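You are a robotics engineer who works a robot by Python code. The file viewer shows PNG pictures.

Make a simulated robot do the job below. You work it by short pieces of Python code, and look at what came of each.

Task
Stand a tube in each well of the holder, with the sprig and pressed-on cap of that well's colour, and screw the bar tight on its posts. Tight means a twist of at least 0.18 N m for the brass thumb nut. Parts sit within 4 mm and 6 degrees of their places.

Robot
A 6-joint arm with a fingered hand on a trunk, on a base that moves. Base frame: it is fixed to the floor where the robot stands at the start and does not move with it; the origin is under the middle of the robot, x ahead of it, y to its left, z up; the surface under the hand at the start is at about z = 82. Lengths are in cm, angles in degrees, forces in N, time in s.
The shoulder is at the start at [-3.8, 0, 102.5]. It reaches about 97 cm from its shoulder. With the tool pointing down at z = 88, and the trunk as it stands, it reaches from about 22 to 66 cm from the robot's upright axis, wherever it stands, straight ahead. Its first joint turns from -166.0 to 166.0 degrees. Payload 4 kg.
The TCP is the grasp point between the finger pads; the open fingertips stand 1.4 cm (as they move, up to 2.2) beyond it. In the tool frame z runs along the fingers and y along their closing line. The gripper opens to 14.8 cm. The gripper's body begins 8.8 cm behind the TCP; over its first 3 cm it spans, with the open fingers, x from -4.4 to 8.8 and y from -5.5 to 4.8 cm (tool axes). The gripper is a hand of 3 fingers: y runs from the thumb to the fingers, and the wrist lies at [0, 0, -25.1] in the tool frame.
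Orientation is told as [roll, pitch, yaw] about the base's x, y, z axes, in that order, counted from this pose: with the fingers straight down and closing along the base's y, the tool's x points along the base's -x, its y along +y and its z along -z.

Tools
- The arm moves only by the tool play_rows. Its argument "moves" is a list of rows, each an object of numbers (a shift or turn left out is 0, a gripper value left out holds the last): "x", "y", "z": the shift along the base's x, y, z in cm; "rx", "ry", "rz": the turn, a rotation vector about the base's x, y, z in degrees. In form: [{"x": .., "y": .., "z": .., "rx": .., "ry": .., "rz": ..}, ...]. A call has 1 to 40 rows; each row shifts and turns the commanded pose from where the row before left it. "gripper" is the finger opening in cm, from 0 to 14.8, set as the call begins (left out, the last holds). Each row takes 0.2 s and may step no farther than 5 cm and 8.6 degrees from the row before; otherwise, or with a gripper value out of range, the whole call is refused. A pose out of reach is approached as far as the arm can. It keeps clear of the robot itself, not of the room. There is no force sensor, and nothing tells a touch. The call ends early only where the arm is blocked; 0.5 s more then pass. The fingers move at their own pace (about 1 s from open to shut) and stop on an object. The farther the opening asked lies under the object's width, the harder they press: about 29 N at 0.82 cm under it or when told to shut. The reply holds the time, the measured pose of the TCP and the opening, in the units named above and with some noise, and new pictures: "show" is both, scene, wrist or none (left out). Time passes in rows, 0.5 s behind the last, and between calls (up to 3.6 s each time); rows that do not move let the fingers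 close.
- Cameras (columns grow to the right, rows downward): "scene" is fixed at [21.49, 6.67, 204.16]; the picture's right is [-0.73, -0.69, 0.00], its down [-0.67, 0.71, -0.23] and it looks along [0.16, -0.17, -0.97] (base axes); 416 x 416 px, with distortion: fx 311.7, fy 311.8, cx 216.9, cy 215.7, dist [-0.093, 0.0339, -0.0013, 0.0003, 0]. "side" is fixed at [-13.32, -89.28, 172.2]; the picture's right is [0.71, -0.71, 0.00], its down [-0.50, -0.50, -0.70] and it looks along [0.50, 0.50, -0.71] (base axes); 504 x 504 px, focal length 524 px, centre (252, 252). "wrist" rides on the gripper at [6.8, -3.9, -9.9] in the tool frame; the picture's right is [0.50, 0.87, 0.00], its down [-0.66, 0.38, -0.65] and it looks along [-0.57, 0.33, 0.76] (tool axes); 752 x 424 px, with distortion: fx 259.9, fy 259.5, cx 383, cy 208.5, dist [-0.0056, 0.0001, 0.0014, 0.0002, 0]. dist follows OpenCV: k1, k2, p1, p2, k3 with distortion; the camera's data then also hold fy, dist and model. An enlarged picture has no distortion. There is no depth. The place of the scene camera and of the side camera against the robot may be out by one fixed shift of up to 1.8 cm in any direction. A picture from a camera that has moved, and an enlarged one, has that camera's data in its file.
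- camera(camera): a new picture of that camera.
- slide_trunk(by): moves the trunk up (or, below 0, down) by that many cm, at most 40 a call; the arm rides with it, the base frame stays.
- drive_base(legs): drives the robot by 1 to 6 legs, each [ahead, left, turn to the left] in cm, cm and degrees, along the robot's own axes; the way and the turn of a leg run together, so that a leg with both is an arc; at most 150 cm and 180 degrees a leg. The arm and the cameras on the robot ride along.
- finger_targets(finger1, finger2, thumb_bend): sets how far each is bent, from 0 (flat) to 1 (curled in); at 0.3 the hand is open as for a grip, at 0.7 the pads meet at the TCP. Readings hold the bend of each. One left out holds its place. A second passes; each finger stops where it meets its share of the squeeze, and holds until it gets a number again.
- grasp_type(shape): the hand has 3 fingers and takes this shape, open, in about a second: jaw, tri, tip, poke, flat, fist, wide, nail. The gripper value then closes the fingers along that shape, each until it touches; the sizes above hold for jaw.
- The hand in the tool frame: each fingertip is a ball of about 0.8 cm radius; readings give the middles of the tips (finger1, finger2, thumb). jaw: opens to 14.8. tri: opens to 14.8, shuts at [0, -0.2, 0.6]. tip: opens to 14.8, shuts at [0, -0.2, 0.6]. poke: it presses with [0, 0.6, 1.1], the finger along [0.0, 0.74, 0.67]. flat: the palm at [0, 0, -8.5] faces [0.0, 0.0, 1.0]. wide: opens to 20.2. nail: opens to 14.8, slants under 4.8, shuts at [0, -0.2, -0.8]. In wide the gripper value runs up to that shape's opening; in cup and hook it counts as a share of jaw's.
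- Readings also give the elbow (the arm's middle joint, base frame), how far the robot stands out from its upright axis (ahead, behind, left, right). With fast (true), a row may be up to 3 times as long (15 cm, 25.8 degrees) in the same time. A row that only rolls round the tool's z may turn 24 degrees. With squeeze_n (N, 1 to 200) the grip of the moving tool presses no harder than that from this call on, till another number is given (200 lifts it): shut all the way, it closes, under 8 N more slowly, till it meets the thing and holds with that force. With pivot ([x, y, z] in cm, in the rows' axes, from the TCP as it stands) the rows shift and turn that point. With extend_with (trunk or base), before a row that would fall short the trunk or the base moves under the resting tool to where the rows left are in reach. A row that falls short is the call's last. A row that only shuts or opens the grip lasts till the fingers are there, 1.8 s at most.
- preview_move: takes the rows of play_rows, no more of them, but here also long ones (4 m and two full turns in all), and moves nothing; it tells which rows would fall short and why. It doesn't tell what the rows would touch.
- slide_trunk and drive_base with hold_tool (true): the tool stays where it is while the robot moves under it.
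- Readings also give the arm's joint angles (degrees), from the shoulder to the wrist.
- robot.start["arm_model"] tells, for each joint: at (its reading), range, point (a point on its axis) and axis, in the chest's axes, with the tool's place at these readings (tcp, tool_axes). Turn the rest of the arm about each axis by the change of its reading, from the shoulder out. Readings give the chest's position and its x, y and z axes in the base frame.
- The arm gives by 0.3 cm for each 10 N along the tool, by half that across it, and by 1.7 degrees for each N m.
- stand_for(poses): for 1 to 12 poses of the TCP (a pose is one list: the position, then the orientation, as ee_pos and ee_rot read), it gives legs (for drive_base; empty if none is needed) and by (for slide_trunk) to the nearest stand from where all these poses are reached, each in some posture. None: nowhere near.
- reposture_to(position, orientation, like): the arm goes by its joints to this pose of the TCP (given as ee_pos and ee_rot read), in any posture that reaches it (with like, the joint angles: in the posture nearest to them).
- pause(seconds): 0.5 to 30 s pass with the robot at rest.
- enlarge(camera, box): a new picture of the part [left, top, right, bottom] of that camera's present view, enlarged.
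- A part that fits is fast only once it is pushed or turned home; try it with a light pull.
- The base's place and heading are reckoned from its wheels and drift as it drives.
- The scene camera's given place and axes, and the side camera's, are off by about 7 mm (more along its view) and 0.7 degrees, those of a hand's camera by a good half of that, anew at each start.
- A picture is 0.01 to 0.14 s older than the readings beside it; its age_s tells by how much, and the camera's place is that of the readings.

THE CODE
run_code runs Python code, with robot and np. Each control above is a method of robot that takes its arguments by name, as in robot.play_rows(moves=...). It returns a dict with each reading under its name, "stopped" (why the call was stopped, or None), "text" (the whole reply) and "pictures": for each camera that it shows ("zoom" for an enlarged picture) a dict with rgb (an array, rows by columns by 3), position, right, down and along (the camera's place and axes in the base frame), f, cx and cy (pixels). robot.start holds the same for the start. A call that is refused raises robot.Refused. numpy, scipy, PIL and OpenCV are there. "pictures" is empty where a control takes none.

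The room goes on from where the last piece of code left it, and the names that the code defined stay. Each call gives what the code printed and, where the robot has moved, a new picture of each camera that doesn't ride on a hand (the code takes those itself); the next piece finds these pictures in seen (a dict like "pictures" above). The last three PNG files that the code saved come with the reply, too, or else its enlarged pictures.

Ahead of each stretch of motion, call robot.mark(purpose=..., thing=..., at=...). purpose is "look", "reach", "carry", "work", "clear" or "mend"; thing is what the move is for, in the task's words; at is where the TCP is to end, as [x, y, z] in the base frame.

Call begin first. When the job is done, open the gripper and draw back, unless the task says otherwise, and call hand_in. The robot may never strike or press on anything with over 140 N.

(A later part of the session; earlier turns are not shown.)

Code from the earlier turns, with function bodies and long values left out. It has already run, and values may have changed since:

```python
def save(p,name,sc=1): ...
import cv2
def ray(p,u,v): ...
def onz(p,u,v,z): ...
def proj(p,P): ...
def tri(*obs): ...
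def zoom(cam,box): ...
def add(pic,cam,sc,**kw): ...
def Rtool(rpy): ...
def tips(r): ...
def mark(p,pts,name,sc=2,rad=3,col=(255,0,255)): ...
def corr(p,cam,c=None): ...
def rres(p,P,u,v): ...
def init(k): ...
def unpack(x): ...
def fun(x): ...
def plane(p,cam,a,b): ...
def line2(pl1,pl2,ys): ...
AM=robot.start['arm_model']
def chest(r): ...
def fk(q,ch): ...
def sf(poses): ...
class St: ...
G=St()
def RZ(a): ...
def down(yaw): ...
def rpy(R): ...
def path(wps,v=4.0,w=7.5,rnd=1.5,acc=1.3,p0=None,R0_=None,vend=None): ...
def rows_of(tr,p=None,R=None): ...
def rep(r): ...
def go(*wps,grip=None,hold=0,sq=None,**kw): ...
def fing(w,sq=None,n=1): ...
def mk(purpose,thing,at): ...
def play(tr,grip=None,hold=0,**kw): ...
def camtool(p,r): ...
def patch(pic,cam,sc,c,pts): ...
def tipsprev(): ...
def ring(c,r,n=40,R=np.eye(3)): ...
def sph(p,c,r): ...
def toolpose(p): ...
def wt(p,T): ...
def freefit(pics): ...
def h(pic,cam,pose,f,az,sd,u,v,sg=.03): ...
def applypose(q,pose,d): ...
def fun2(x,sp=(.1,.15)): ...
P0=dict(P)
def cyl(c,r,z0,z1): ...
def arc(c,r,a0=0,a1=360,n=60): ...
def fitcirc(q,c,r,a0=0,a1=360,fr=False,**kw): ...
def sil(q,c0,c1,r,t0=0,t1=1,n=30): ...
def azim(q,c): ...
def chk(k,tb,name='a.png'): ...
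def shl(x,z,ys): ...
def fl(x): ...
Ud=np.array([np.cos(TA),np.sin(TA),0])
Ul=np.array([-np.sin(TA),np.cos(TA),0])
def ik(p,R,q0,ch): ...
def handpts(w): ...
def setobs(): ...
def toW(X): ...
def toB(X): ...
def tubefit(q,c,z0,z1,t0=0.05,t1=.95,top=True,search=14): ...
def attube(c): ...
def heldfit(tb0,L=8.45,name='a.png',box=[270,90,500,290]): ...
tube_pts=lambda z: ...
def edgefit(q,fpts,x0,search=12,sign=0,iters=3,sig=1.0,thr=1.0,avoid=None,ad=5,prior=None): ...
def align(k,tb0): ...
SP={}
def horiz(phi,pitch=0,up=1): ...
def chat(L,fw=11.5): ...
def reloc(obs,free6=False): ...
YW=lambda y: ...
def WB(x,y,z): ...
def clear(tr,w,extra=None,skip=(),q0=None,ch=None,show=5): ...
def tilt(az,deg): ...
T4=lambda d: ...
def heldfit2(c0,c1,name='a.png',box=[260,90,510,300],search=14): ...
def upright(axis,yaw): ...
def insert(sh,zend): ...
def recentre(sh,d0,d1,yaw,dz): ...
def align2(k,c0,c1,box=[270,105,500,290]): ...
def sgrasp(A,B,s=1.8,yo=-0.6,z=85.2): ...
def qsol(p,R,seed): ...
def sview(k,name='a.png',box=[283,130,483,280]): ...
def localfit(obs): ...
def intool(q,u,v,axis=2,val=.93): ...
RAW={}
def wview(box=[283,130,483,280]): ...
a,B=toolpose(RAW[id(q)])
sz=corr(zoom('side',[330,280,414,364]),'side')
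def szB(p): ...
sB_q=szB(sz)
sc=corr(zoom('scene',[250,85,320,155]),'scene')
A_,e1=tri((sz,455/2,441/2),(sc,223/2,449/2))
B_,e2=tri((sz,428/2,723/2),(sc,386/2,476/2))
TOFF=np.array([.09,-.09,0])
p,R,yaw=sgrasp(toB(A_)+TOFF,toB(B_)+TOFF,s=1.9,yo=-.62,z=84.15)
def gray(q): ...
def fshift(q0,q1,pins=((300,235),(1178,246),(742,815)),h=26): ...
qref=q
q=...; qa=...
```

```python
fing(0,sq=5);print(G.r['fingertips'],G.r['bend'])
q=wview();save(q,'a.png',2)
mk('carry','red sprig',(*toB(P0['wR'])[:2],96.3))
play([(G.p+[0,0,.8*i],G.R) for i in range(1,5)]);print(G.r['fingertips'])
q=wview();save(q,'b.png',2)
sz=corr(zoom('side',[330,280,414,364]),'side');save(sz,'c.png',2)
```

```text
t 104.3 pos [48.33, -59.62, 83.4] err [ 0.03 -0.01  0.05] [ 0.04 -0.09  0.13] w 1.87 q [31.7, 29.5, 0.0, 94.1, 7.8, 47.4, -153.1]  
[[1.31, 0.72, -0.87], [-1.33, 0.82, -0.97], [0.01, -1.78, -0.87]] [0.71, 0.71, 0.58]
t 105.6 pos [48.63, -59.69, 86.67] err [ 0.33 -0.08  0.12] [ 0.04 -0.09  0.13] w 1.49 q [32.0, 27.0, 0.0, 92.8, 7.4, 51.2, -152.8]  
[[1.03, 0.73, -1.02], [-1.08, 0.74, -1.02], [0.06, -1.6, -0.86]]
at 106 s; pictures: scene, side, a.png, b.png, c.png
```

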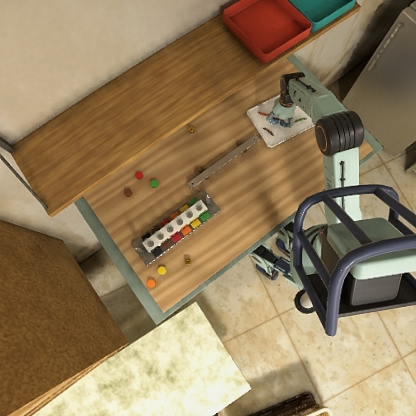

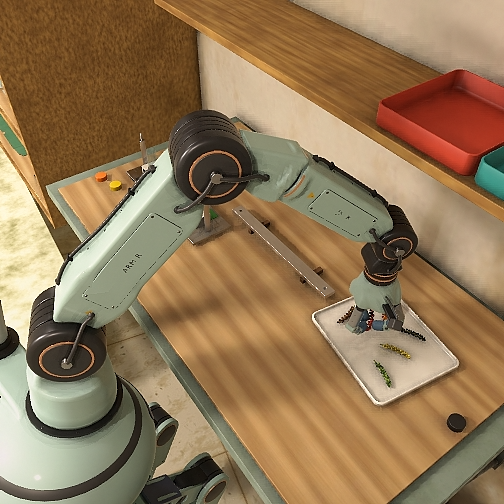

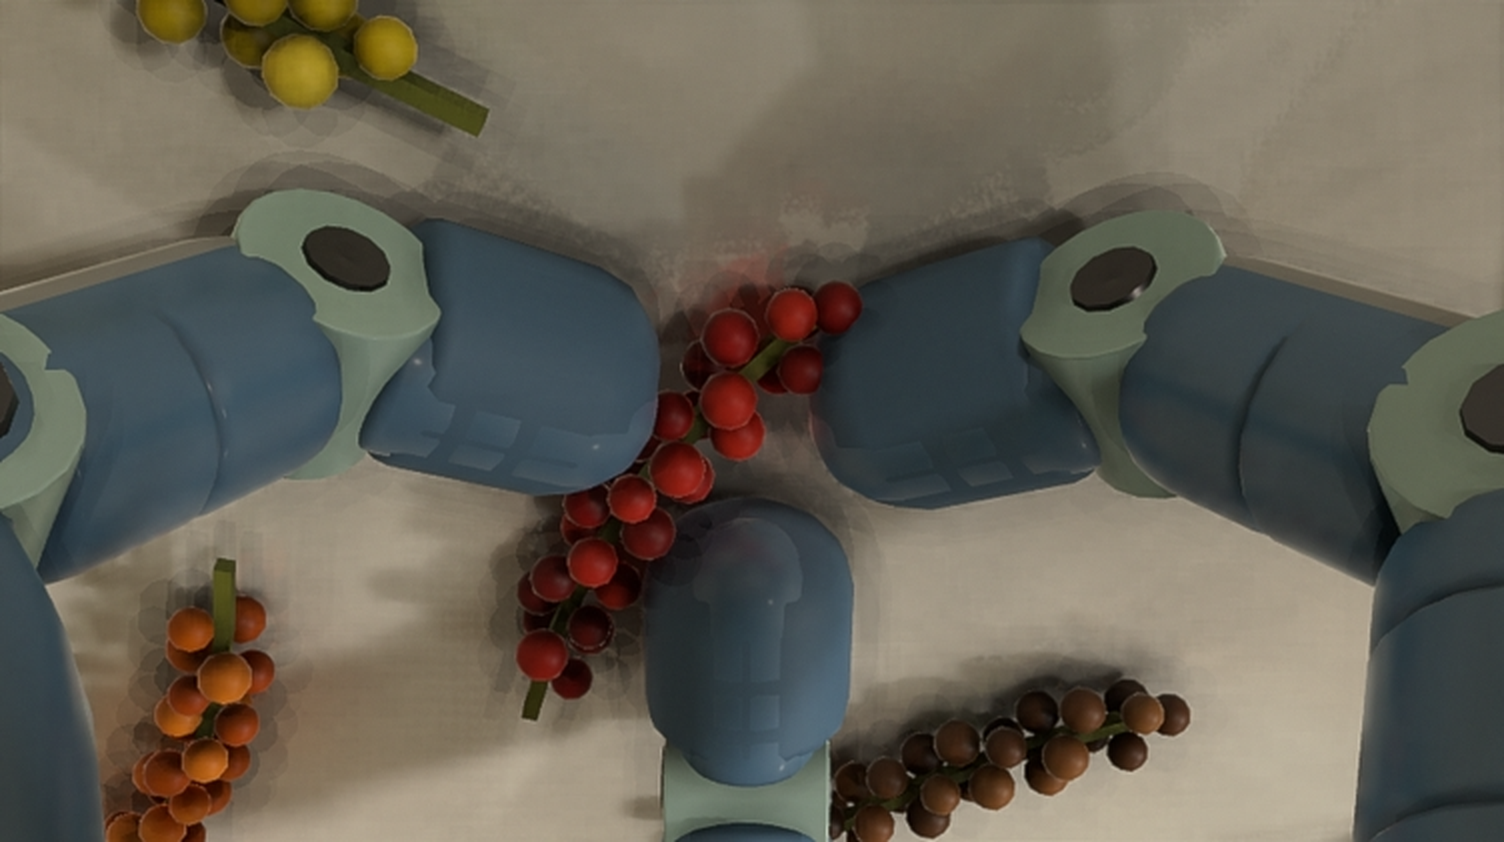

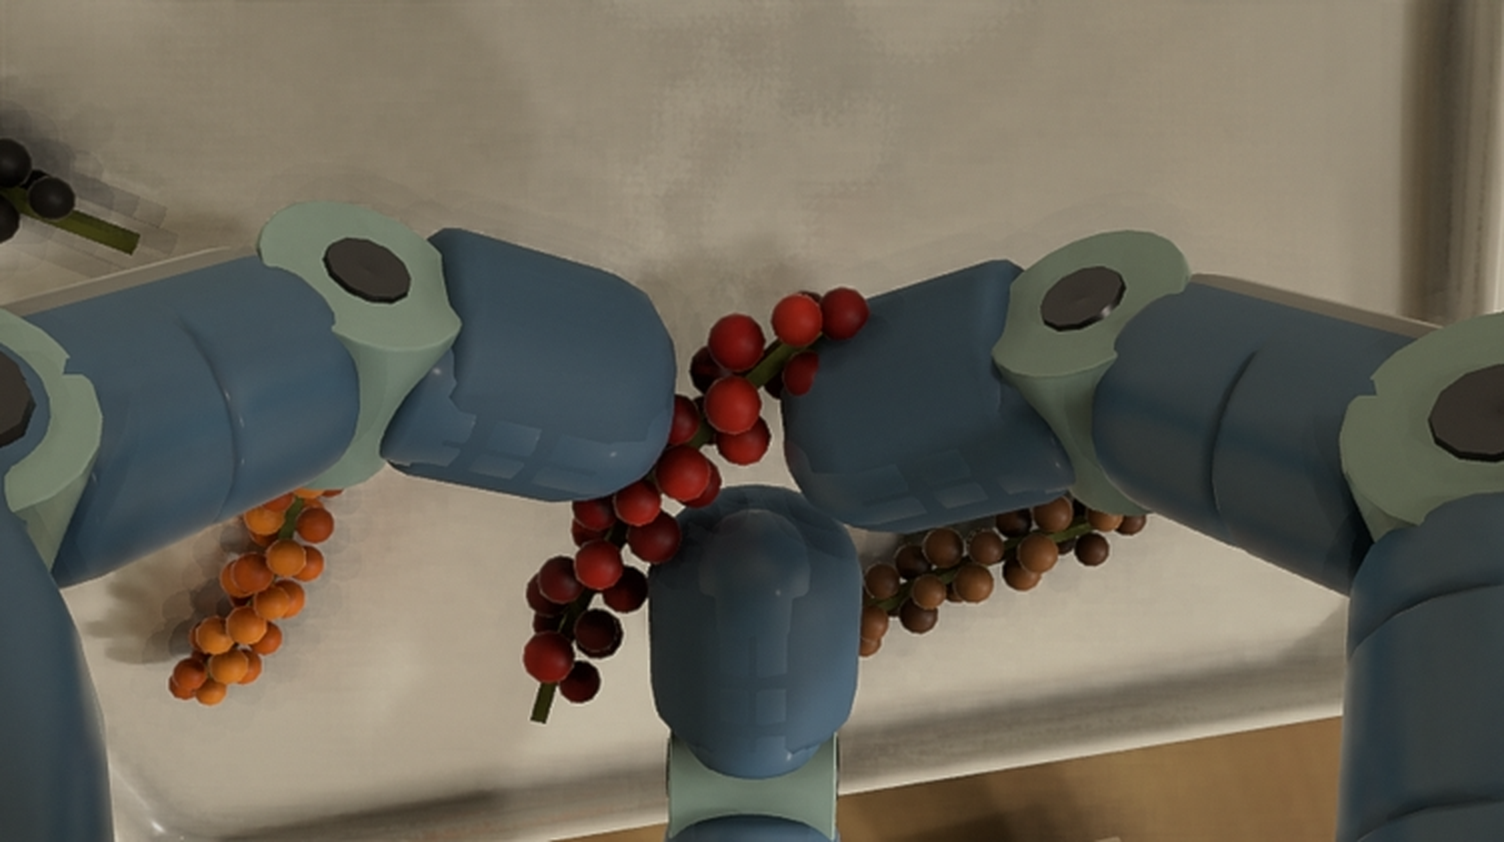

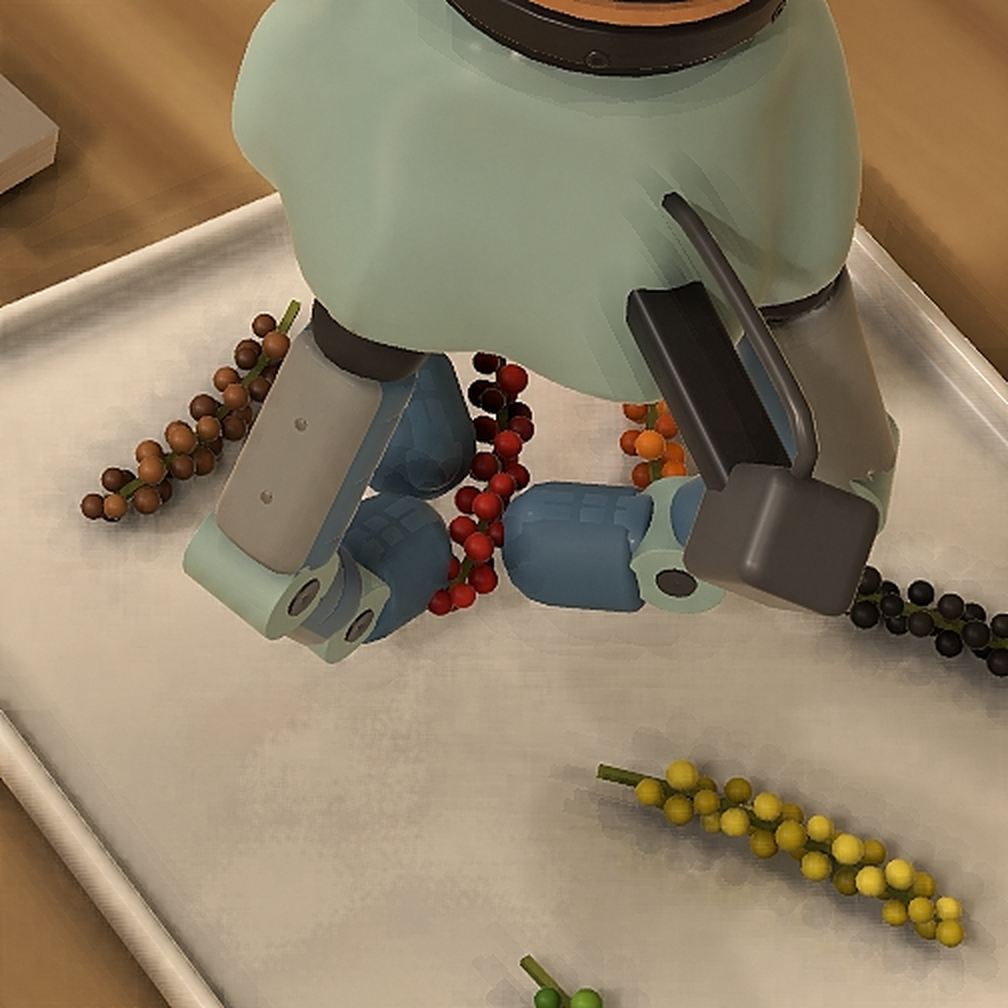

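```python
sA_=intool(q,538,721,val=-.85);sB_=intool(q,845,313,val=-.85);print(sA_,sB_,np.linalg.norm(sA_-sB_))
handpts_jaw=handpts;G.shape='nail'
def handpts(w):
    if G.shape!='nail': return handpts_jaw(w)
    r=.8+w/2;out=[]
    for az in(30,150,270):
        ch=np.array([[3.6,-9.5],[min(6.6,r+4.3),-4.3],[r+2.1,-1.5],[r+.1,-.9]])
        for i in range(3):
            for s_ in np.linspace(0,1,6):
                c=ch[i]*(1-s_)+ch[i+1]*s_;out.append([c[0]*np.cos(np.radians(az)),c[0]*np.sin(np.radians(az)),c[1],[1.25,1.05,.95][i]])
    out+=[[0,0,-12,4.6],[0,0,-16,3.2],[0,0,-20,3.8],[7.4,-4.3,-10.8,1.6]]
    return np.array(out)
def Rins(sA,sB,phi):
    c=(sB-sA)/np.linalg.norm(sB-sA);z=np.array([0,0,1.]);z=z-c*(z@c);z/=np.linalg.norm(z);T=np.array([c,np.cross(z,c),z]).T
    return horiz(phi)@T.T
def pins(k,sA,sB,R,h):
    "TCP so that the stem end is h over the rim, the sprig's outline centred"
    return np.r_[toB(P0['w'+k])[:2],93.0+h]-R@(sA+[0,-.15,0])
Ri=Rins(sA_,sB_,-8)
for w in(1.2,2.0,2.8):
  for h in(-.5,-1,-1.3):
    Q,b,_=clear([(pins('R',sA_,sB_,Ri,h),Ri)],w,q0=[-59,37,0,117,-118,89,-113],show=0);print(w,h,[(k,b[k][0]) for k in('tR','tB','tO')])
def jway(p0,R0_,q0,p1,R1,qs,n=8):
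    ch=chest(G.r);qa,e1,_=ik(p0,R0_,q0,ch);qb,e2,_=ik(p1,R1,qs,ch);assert e1<.05 and e2<.05
    return [fk(qa+(qb-qa)*t,ch)[:2] for t in np.linspace(0,1,n+1)[1:-1]],qa,qb
def sprig_pts(sA,sB): return np.array([[*(sA+(sB-sA)*t),.6] for t in np.linspace(.1,1,7)])
def carry_sprig(k,sA,sB,phi,h=.8,n=8):
    Ri=Rins(sA,sB,phi);ho=pins(k,sA,sB,Ri,h);pre=ho+[0,0,4]-3*Ri[:,2]
    p0=G.p+[0,0,5]-3*Ud
    mid,qa,qb=jway(p0,G.R,G.r['joint angles'],pre,Ri,[-59,37,0,117,-118,89,-113],n)
    return path([(p0,None)]+mid+[(pre,Ri),(ho+[0,0,1.5],None,2),(ho,None,1)],rnd=1.2,w=8.2,v=4.5),Ri,ho
tr,Ri,ho=carry_sprig('R',sA_,sB_,-8);Q,b,_=clear(tr,1.4,extra=sprig_pts(sA_,sB_),show=8);print(np.array([t[0] for t in tr])[::2])
print(robot.preview_move(moves=rows_of(tr))['text'])
```

```text
[-4.07 -0.12 -0.85] [ 1.97 -0.17 -0.85] 6.037244989716743
1.2 -0.5 [('tR', -0.03), ('tB', 2.56), ('tO', 0.3)]
1.2 -1 [('tR', -0.2), ('tB', 2.06), ('tO', 0.29)]
1.2 -1.3 [('tR', -0.35), ('tB', 1.77), ('tO', 0.29)]
2.0 -0.5 [('tR', 0.03), ('tB', 2.55), ('tO', 0.12)]
2.0 -1 [('tR', -0.22), ('tB', 2.05), ('tO', 0.12)]
2.0 -1.3 [('tR', -0.37), ('tB', 1.75), ('tO', 0.12)]
2.8 -0.5 [('tR', 0.02), ('tB', 2.55), ('tO', -0.07)]
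2.8 -1 [('tR', -0.24), ('tB', 2.05), ('tO', -0.07)]
2.8 -1.3 [('tR', -0.38), ('tB', 1.75), ('tO', -0.07)]
29 rows; ikerr 0.00 far 54.6 qmin [ -62.   19.   94. -115.   51. -154.] qmax [  33.   36.  117.    7.   89. -115.] dq 6.0 [('studR', (-1.57, 18)), ('postR', (-1.25, 20)), ('tG', (-0.36, 21)), ('tO', (0.67, 28)), ('tR', (0.8, 28)), ('tY', (1.46, 22)), ('bar', (2.76, 9)), ('table', (2.94, 9))]
[[ 47.82 -59.53  87.36]
 [ 45.19 -58.16  91.11]
 [ 44.27 -53.33  89.12]
 [ 43.71 -49.61  88.2 ]
 [ 43.86 -46.36  88.06]
 [ 44.8  -43.19  88.56]
 [ 46.63 -39.56  89.67]
 [ 48.89 -34.63  91.24]
 [ 50.83 -28.57  93.06]
 [ 52.21 -21.46  95.08]
 [ 51.87 -13.11  97.3 ]
 [ 49.92  -4.88  99.51]
 [ 47.34   2.11 101.37]
 [ 49.04   3.55  99.61]
 [ 49.63   3.47  97.87]]
every row is in reach
fingertips at the last pose, as now bent (base frame): [[48.7, 2.9, 98.8], [48.7, 2.8, 96.7], [49.1, 5.1, 97.8]]
at 106 s; pictures: scene, side
```

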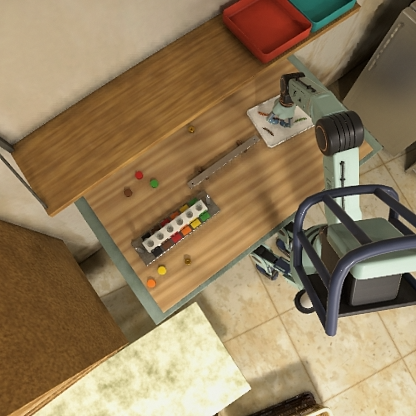

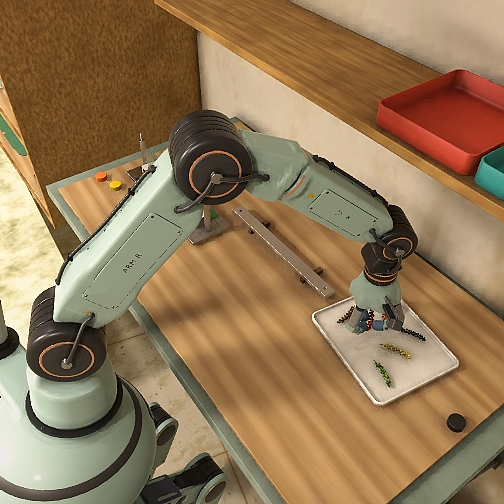

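```python
def pins(k,sA,sB,R,h,off=.33): return np.r_[toB(P0['w'+k])[:2],93.0+h]-R@(sA+[0,-off,0])
def blend(ways,Rs):
    "positions along the polyline ways, orientations Rs evenly along it"
    W=np.array(ways);s_=np.r_[0,np.cumsum(np.linalg.norm(np.diff(W,axis=0),axis=1))];t=np.linspace(0,s_[-1],len(Rs)+2)[1:-1]
    return [(np.array([np.interp(x,s_,W[:,i]) for i in range(3)]),R) for x,R in zip(t,Rs)]
def carry_sprig(k,sA,sB,phi,h=.7,n=10,lift=4):
    Ri=Rins(sA,sB,phi);ho=pins(k,sA,sB,Ri,h);pre=ho+[0,0,4]-1.5*Ri[:,2]-1.5*Ul
    p0=G.p+[0,0,lift]-2*Ud+1*Ul
    mid,qa,qb=jway(p0,G.R,G.r['joint angles'],pre,Ri,[-59,37,0,117,-118,89,-113],n)
    over=np.r_[toB(P0['pRt'])[:2],104.5]-3*Ud-5*Ul
    mid=blend([p0,np.r_[(p0[:2]+over[:2])/2-3*Ud[:2],99],over,pre+[0,0,1.5]],[m[1] for m in mid])
    return path([(p0,None)]+mid+[(pre,Ri),(ho+[0,0,1.2],None,2),(ho,None,1)],rnd=1.2,w=8.2,v=4.5),Ri,ho
tr,Ri,ho=carry_sprig('R',sA_,sB_,-8);Q,b,_=clear(tr,1.4,extra=sprig_pts(sA_,sB_),show=8)
t=robot.preview_move(moves=rows_of(tr))['text'];print(t)
assert t.startswith('every') and min(v[0] for v in b.values())>.4
play(tr);print(G.r['fingertips'])
q=wview([283,170,483,320]);a,B=toolpose(RAW[id(q)]);tc=toB([*P0['wR'][:2],93.0])
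mark(q,np.vstack([a+B@sA_,a+B@sB_,ring(tc,1.22)]),'a.png',rad=1)
sz=corr(zoom('side',[115,110,199,194]),'side');save(sz,'b.png',2)
sc=corr(zoom('scene',[135,195,205,265]),'scene');save(sc,'c.png',2)
```

```text
28 rows; ikerr 0.00 far 54.6 qmin [ -62.   11.   94. -115.   51. -153.] qmax [  32.   36.  118.    7.   96. -115.] dq 8.0 [('tO', (0.5, 27)), ('tR', (0.7, 27)), ('shelf', (2.04, 5)), ('tB', (3.29, 27)), ('tray', (3.53, 0)), ('table', (4.04, 0)), ('tY', (4.16, 27)), ('block', (4.25, 27))]
every row is in reach
fingertips at the last pose, as now bent (base frame): [[48.7, 2.7, 98.7], [48.7, 2.6, 96.6], [49.1, 5.0, 97.7]]
t 111.6 pos [49.51, 3.29, 97.88] err [-0.1  -0.    0.11] [-0.04 -0.35 -0.1 ] w 1.42 q [-58.7, 36.4, 0.0, 114.4, -115.4, 88.9, -114.6]  
[[1.03, 0.73, -1.02], [-1.2, 0.74, -0.98], [0.03, -1.51, -0.86]]
at 112 s; pictures: scene, side, a.png, b.png, c.png
```

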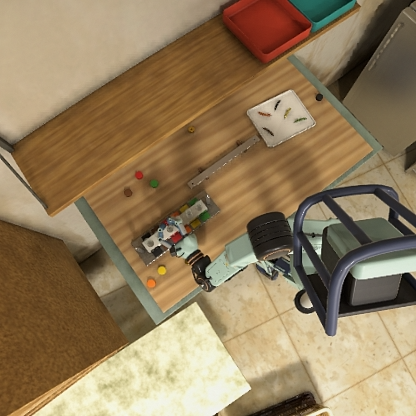

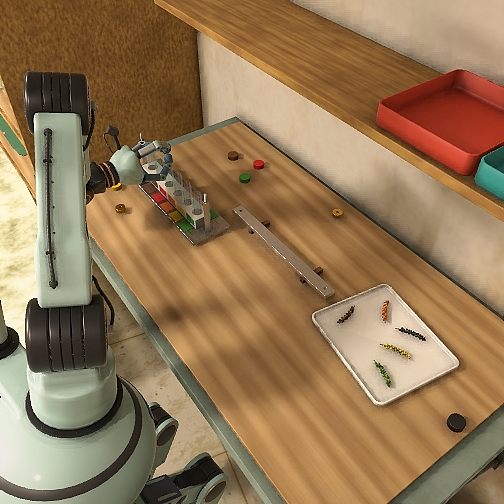

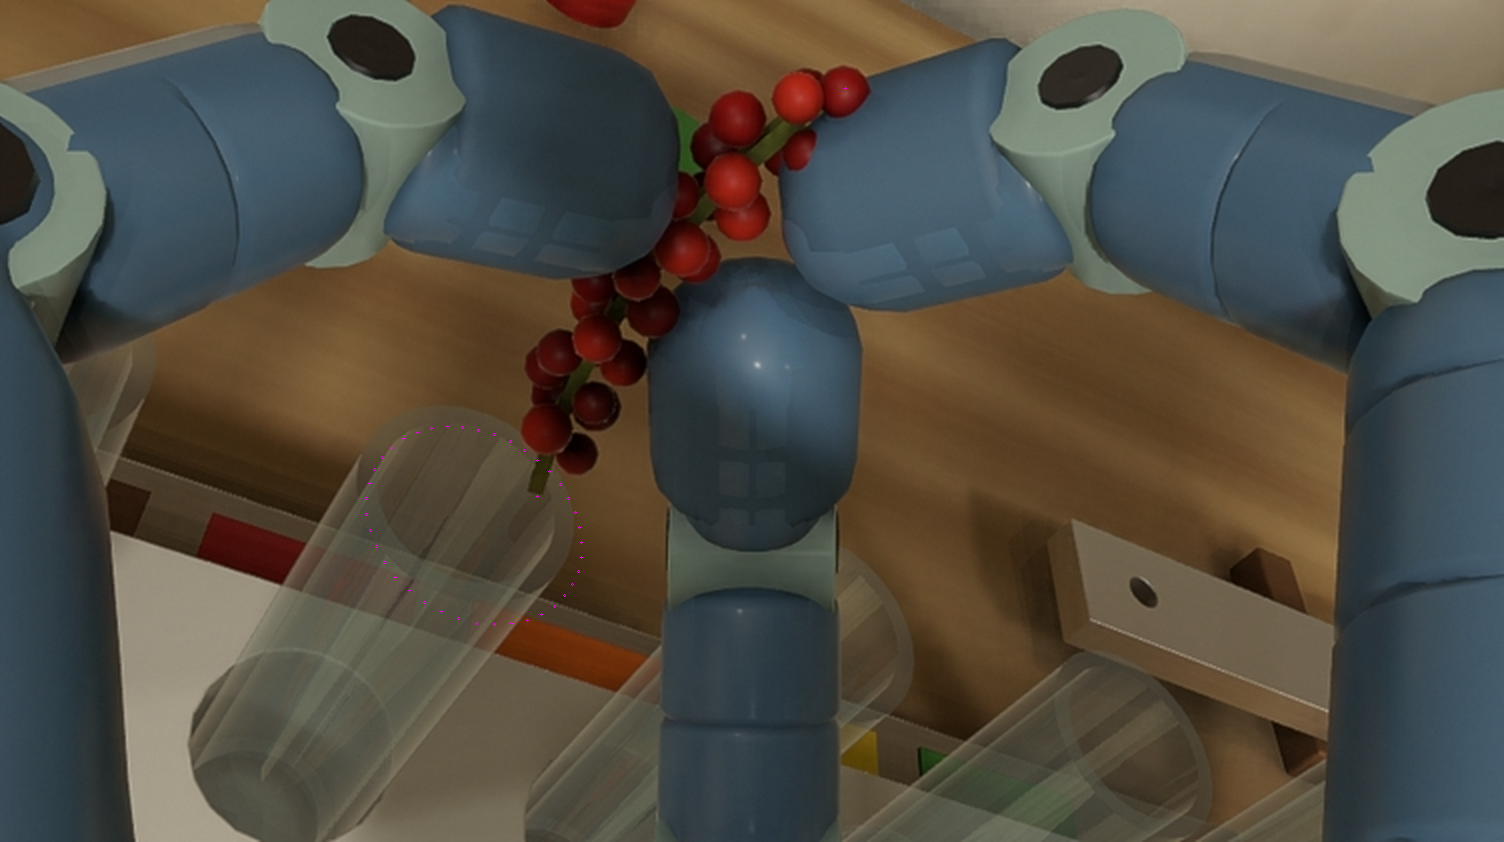

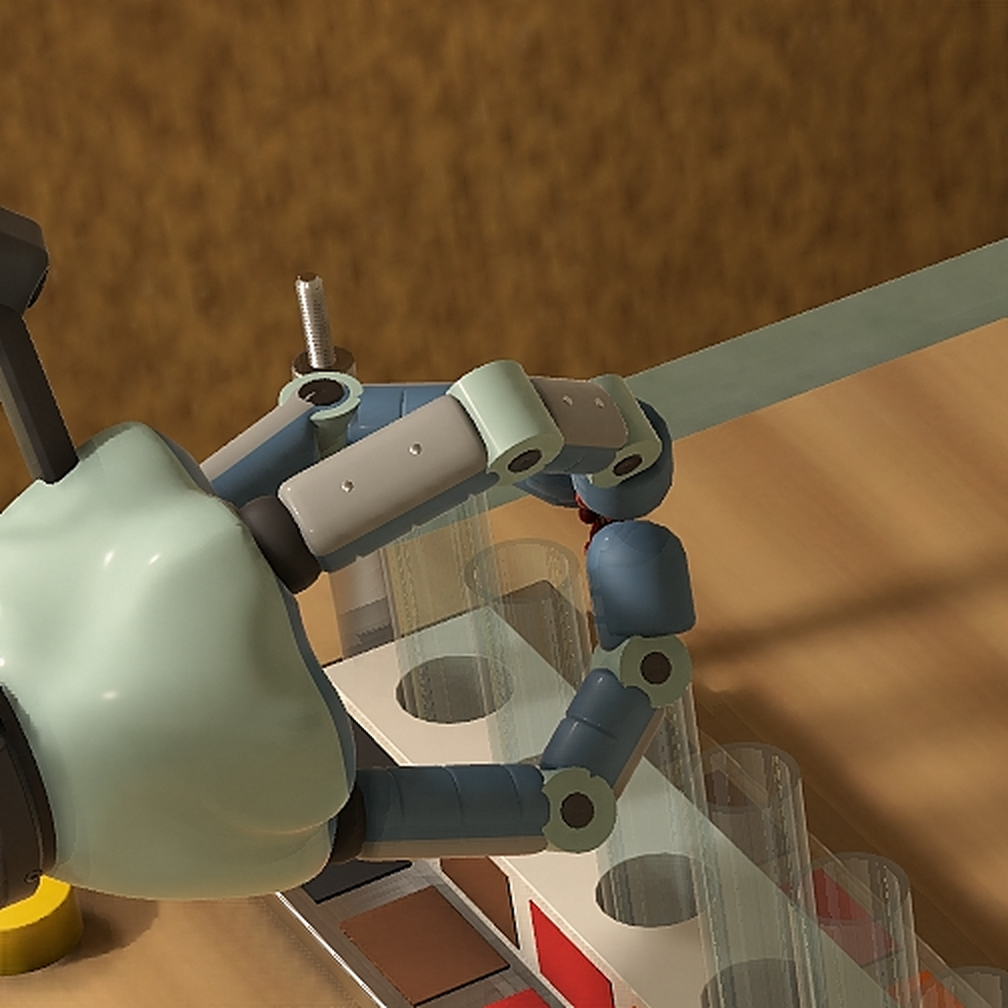

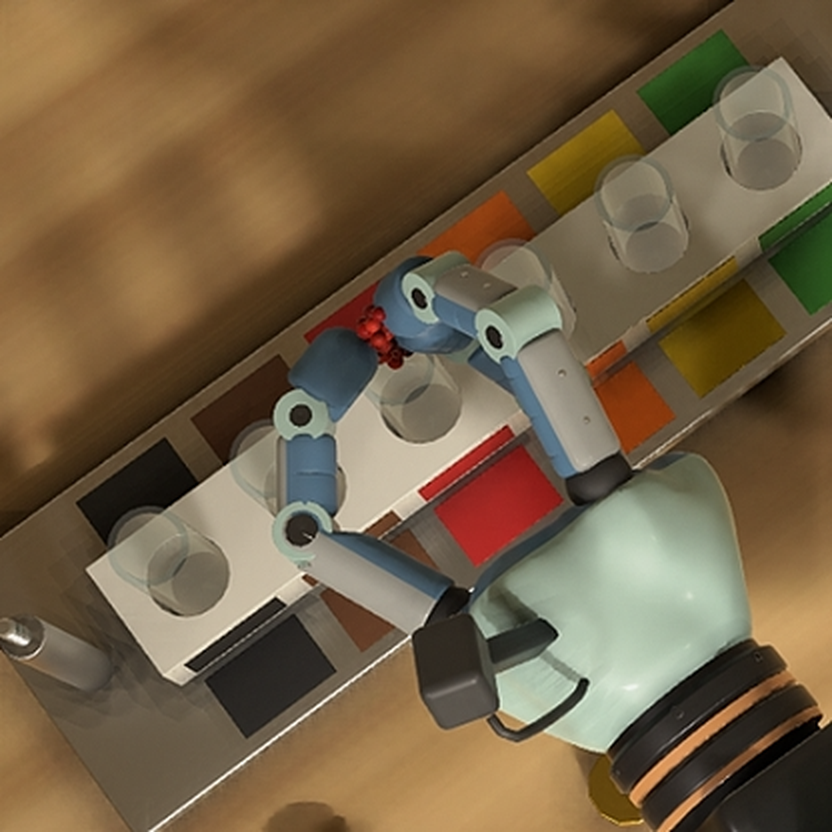

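```python
def mouthfit(q,k,name='a.png',extra=()):
    wc=toB(P0['w'+k])
    def f(x):
        A1,B1=arc([wc[0]+x[0],wc[1]+x[1],93.0+x[2]],1.22,n=60);A2,B2=arc([wc[0]+x[3],wc[1]+x[4],87.34+x[2]],1.31,n=40)
        A3,B3=sil(q,[wc[0]+x[3],wc[1]+x[4],87.34+x[2]],[wc[0]+x[0],wc[1]+x[1],93+x[2]],1.22,.3,.95,15)
        return np.vstack([A1,A2,A3]),np.vstack([B1,B2,B3])
    best=None
    for dx in(-.3,0,.3):
        for dy in(-.2,0,.2):
            d=Ud*dx+Ul*dy
            x,e,fr,E=edgefit(q,lambda y:f([y[0],y[1],y[2],y[0]+y[3],y[1]+y[4]]),[d[0],d[1],0,0,0],search=7,thr=.3,prior=np.array([1,1,.15,.05,.05]))
            if best is None or fr>best[2]: best=(x,e,fr)
    x,e,fr=best;xx=[x[0],x[1],x[2],x[0]+x[3],x[1]+x[4]]
    mark(q,np.vstack([f(xx)[0],*extra]),name,rad=1);m=np.array([wc[0]+x[0],wc[1]+x[1],93+x[2]]);print('mouth',m,x,round(e,2),round(fr,2));return m
m=mouthfit(q,'R');sA_=intool(q,536,492,axis=0,val=sA_[0]);st=a+B@(sA_+[0,-.33,0]);print(sA_,'aim point',st,'to go',m-st)
```

```text
mouth [48.95  4.06 93.18] [ 0.12  0.17  0.18 -0.02  0.04] 0.27 0.81
[-4.07 -0.14 -0.8 ] aim point [48.85  3.87 93.74] to go [ 0.11  0.19 -0.57]
at 112 s; pictures: a.png
```

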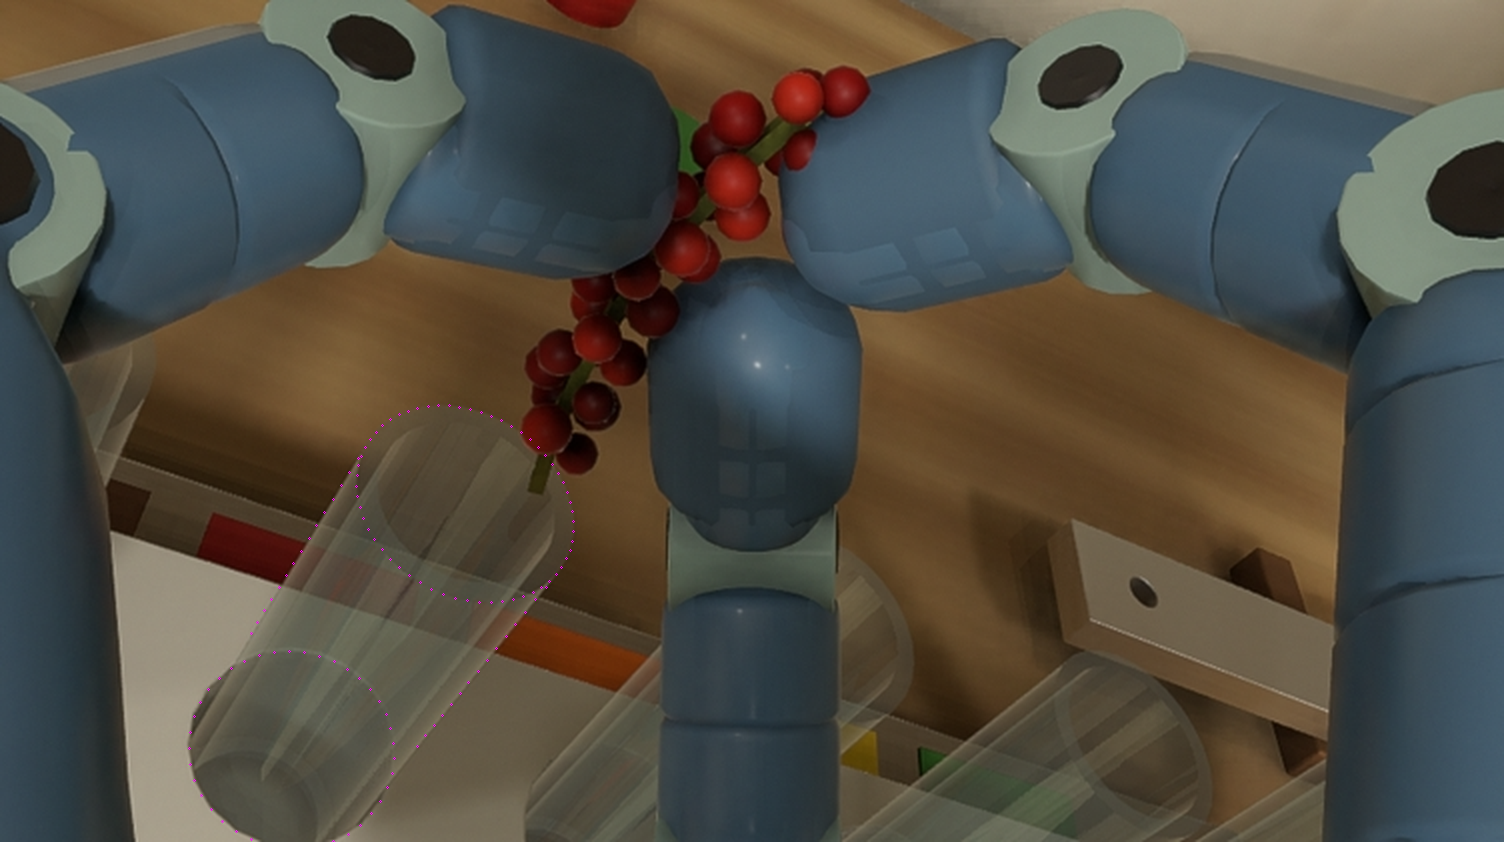

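```python
d=m-st
go((G.p+[d[0],d[1],-.3],None),(G.p+[d[0],d[1],d[2]-.95],None),v=.5,rnd=0);print(G.r['fingertips'])
q=wview([283,170,483,320]);a,B=toolpose(RAW[id(q)]);m=mouthfit(q,'R',extra=[a+B@sA_]);print(m-(a+B@(sA_+[0,-.33,0])))
sc=corr(zoom('scene',[135,195,205,265]),'scene');save(sc,'c.png',2)
```

```text
t 112.7 pos [49.83, 3.49, 96.25] err [ 0.11  0.01 -0.  ] [-0.02 -0.32 -0.1 ] w 1.42 q [-58.3, 38.6, 0.0, 113.5, -115.8, 89.3, -113.3]  
[[1.03, 0.73, -1.02], [-1.2, 0.74, -0.98], [0.03, -1.51, -0.86]]
mouth [48.92  4.03 93.06] [ 0.09  0.15  0.06 -0.01  0.03] 0.32 0.74
[-0.09  0.01  0.9 ]
at 113 s; pictures: scene, side, a.png, c.png
```

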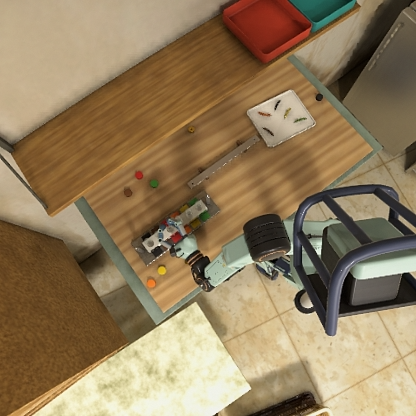

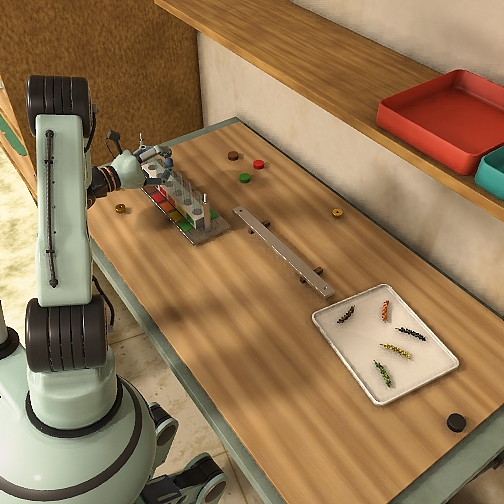

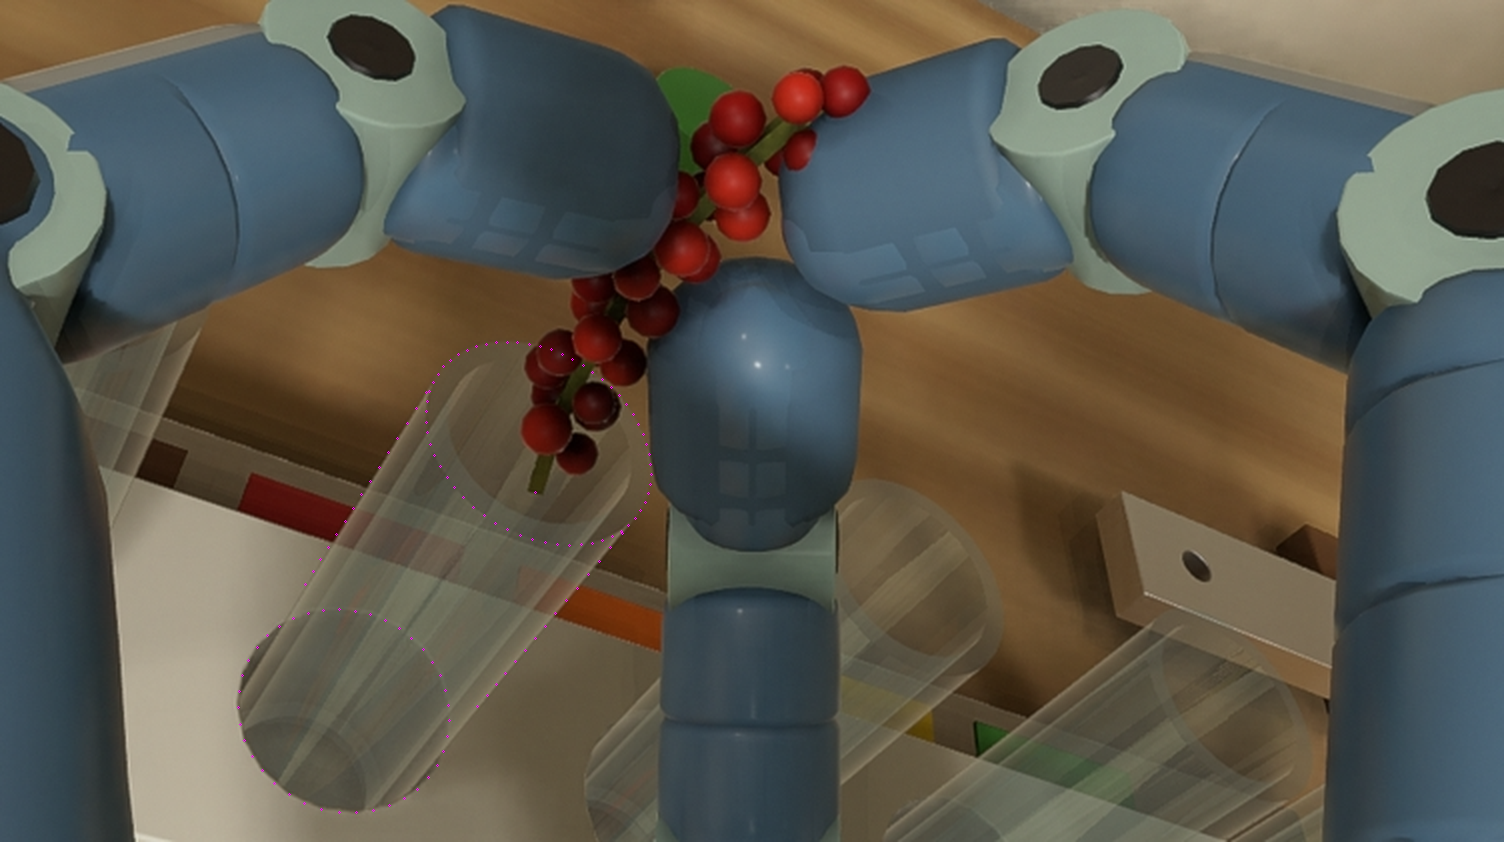

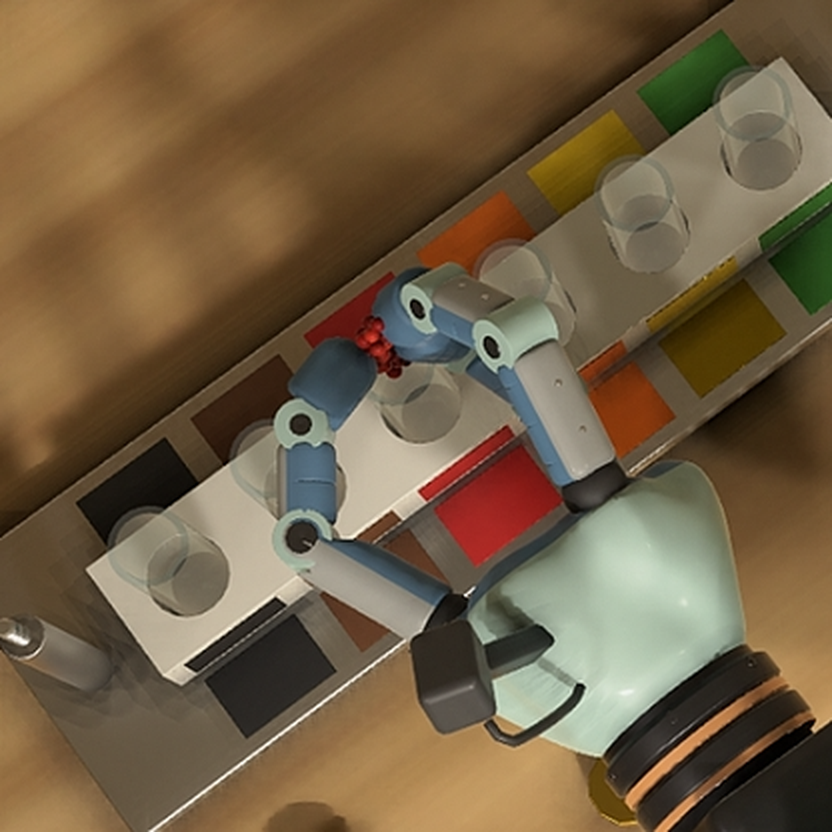

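```python
mk('clear','red sprig',G.p)
fing(2.6)
q=wview([283,170,483,320])
print(G.r['text'][:900])
```

```text
t 114.0 pos [49.82, 3.48, 96.27] err [ 0.1  -0.    0.02] [ 0.06 -0.39 -0.  ] w 2.56 q [-58.3, 38.6, 0.0, 113.5, -115.8, 89.2, -113.4]  
time_s: 114.0
ee_pos: [49.82, 3.48, 96.27]
ee_rot: [-122.8, 89.3, 49.2]
gripper_width: 2.56
shape: nail
bend: [0.69, 0.69, 0.56]
fingertips: [[1.74, 1.07, -0.9], [-1.65, 1.08, -0.83], [0.0, -2.1, -0.81]]
joint angles: [-58.3, 38.6, 0.0, 113.5, -115.8, 89.2, -113.4]
elbow: [20.05, -9.8, 126.19]
joints allow a turn about the tool's z of: [280.0, -50.0]
trunk travel left (down, up): [-17.5, 14.2]
robot x, y, heading: [5.43, -31.54, -0.2]
stands out: [44.8, 31.3, 44.7, 26.0]
chest position: [-1.25, -31.95, 103.06]
chest axes: [[0.9823, 0.0011, -0.1875], [-0.0011, 1.0, 0.0], [0.1875, 0.0002, 0.9823]]
at 114 s; pictures: scene, side, 270_zoom.png
```

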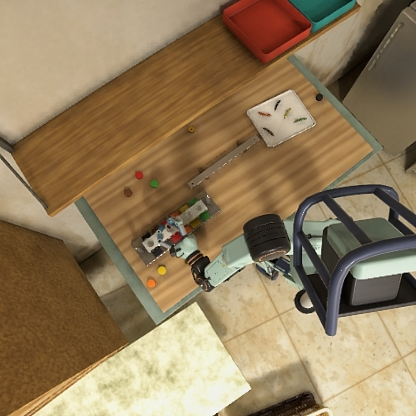

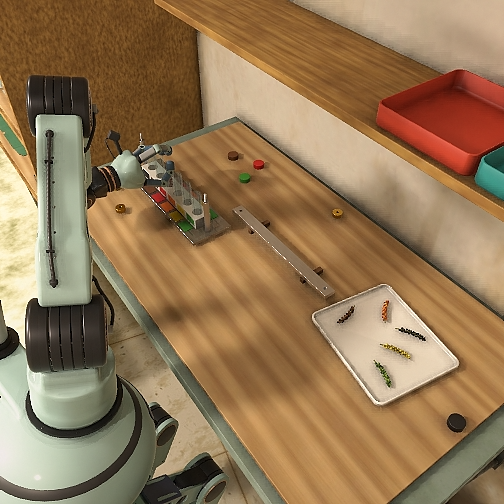

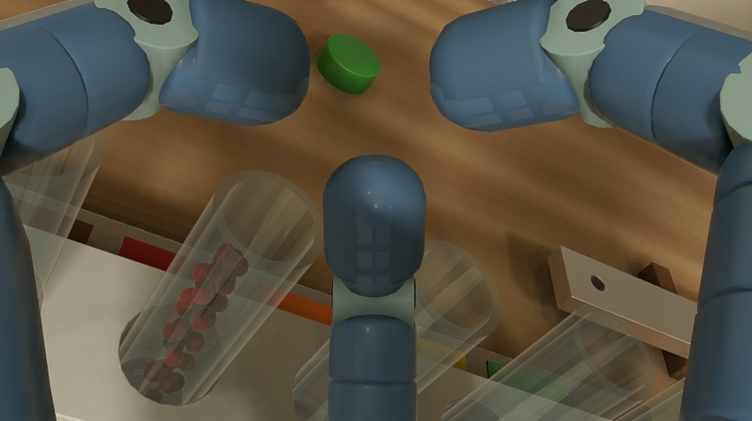

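```python
import inspect
import ast
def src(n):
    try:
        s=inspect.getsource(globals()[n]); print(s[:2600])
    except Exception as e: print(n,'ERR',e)
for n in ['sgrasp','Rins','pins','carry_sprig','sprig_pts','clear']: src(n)
```

```text
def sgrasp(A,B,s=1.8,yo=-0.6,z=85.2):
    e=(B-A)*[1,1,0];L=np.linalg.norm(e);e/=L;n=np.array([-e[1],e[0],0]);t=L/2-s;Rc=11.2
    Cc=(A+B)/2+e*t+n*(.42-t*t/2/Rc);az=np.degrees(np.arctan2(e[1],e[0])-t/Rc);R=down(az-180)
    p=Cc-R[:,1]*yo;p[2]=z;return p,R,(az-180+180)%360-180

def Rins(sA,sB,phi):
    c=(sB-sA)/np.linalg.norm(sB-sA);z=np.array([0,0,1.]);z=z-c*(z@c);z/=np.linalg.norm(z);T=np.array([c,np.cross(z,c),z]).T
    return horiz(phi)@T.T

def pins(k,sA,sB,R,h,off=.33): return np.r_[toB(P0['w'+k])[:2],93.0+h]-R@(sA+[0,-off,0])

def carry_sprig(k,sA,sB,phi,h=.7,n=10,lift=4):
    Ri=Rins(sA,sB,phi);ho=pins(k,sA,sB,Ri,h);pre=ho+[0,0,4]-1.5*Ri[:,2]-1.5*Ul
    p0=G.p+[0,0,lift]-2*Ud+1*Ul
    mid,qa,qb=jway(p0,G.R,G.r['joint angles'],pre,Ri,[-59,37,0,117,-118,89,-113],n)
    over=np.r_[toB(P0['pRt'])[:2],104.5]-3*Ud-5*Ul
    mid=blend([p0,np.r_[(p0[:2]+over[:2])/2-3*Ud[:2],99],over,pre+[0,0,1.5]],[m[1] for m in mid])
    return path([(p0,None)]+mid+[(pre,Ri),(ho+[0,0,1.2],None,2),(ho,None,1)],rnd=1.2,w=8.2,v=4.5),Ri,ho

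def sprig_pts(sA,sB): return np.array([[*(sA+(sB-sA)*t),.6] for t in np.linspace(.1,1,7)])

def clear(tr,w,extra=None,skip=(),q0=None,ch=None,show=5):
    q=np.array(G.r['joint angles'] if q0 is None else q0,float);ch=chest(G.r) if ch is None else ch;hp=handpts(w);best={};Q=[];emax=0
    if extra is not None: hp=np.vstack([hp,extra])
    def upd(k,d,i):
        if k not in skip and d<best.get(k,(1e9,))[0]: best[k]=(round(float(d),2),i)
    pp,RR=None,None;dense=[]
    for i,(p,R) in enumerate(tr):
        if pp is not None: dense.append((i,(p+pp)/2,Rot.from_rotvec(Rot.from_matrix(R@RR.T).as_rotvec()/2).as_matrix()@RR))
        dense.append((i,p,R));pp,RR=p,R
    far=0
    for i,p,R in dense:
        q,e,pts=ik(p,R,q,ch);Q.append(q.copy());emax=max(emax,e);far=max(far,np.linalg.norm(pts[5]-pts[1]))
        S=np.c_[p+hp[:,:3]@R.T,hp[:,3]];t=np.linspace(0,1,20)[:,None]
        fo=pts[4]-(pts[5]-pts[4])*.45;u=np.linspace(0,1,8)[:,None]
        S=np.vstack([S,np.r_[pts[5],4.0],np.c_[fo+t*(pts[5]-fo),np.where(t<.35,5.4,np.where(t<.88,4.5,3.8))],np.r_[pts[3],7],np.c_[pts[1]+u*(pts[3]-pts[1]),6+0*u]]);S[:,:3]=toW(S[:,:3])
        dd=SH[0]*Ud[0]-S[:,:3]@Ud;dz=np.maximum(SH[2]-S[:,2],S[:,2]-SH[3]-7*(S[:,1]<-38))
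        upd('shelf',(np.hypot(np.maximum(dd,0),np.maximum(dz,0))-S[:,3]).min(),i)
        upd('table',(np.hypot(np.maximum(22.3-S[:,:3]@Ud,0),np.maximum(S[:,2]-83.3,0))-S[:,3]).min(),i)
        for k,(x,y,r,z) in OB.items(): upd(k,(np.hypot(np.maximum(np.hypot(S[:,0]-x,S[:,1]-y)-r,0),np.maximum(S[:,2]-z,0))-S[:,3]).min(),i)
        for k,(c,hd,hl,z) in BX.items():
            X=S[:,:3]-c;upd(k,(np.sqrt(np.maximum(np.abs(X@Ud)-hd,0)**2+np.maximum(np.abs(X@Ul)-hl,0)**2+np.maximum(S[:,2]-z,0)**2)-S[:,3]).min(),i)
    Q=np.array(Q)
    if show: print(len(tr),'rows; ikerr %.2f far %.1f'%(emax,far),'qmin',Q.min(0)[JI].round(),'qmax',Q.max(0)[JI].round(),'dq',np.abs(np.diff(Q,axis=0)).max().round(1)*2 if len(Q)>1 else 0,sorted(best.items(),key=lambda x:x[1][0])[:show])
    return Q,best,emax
at 114 s; pictures: none, as the robot has not moved
```

```python
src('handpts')
zs=zoom('side',[300,270,470,420]);zc=zoom('scene',[235,80,335,160])
qs=corr(zs,'side');qc=corr(zc,'scene')
pts=[p for k in 'BOKYG' for p in SP[k][:2]]
TR=np.array([(44.26,-49.85,84.3),(37.24,-71.79,84.3),(55.25,-77.41,84.3),(62.3,-55.5,84.3)])
mark(qs,pts+list(TR),'a.png',rad=3);mark(qc,pts+list(TR),'b.png',rad=3)
print(G.shape,G.Rw,G.tw, AM)
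```

```text
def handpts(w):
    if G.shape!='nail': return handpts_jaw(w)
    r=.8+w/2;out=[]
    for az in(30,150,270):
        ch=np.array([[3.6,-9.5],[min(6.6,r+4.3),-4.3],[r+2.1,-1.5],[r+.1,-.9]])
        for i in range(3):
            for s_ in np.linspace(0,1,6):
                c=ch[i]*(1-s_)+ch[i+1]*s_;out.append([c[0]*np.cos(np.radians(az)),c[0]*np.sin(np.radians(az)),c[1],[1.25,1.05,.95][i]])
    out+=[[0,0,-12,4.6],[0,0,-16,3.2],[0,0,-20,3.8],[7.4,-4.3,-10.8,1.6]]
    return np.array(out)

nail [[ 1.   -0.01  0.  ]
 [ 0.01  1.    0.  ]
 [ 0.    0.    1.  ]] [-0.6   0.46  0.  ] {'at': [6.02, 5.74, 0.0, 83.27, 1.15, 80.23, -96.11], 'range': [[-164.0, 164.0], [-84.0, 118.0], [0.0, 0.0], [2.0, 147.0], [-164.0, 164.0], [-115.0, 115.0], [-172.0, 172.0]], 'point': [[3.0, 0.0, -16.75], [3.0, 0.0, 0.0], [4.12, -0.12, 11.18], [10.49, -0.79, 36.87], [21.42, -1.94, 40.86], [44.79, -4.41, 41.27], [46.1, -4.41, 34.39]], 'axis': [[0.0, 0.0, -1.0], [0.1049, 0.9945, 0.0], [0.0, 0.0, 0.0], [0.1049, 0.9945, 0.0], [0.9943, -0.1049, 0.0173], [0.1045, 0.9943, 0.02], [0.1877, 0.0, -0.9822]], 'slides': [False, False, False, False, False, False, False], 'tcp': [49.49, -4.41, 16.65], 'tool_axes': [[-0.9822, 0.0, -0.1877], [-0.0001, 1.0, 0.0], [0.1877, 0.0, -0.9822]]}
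at 114 s; pictures: a.png, b.png
```

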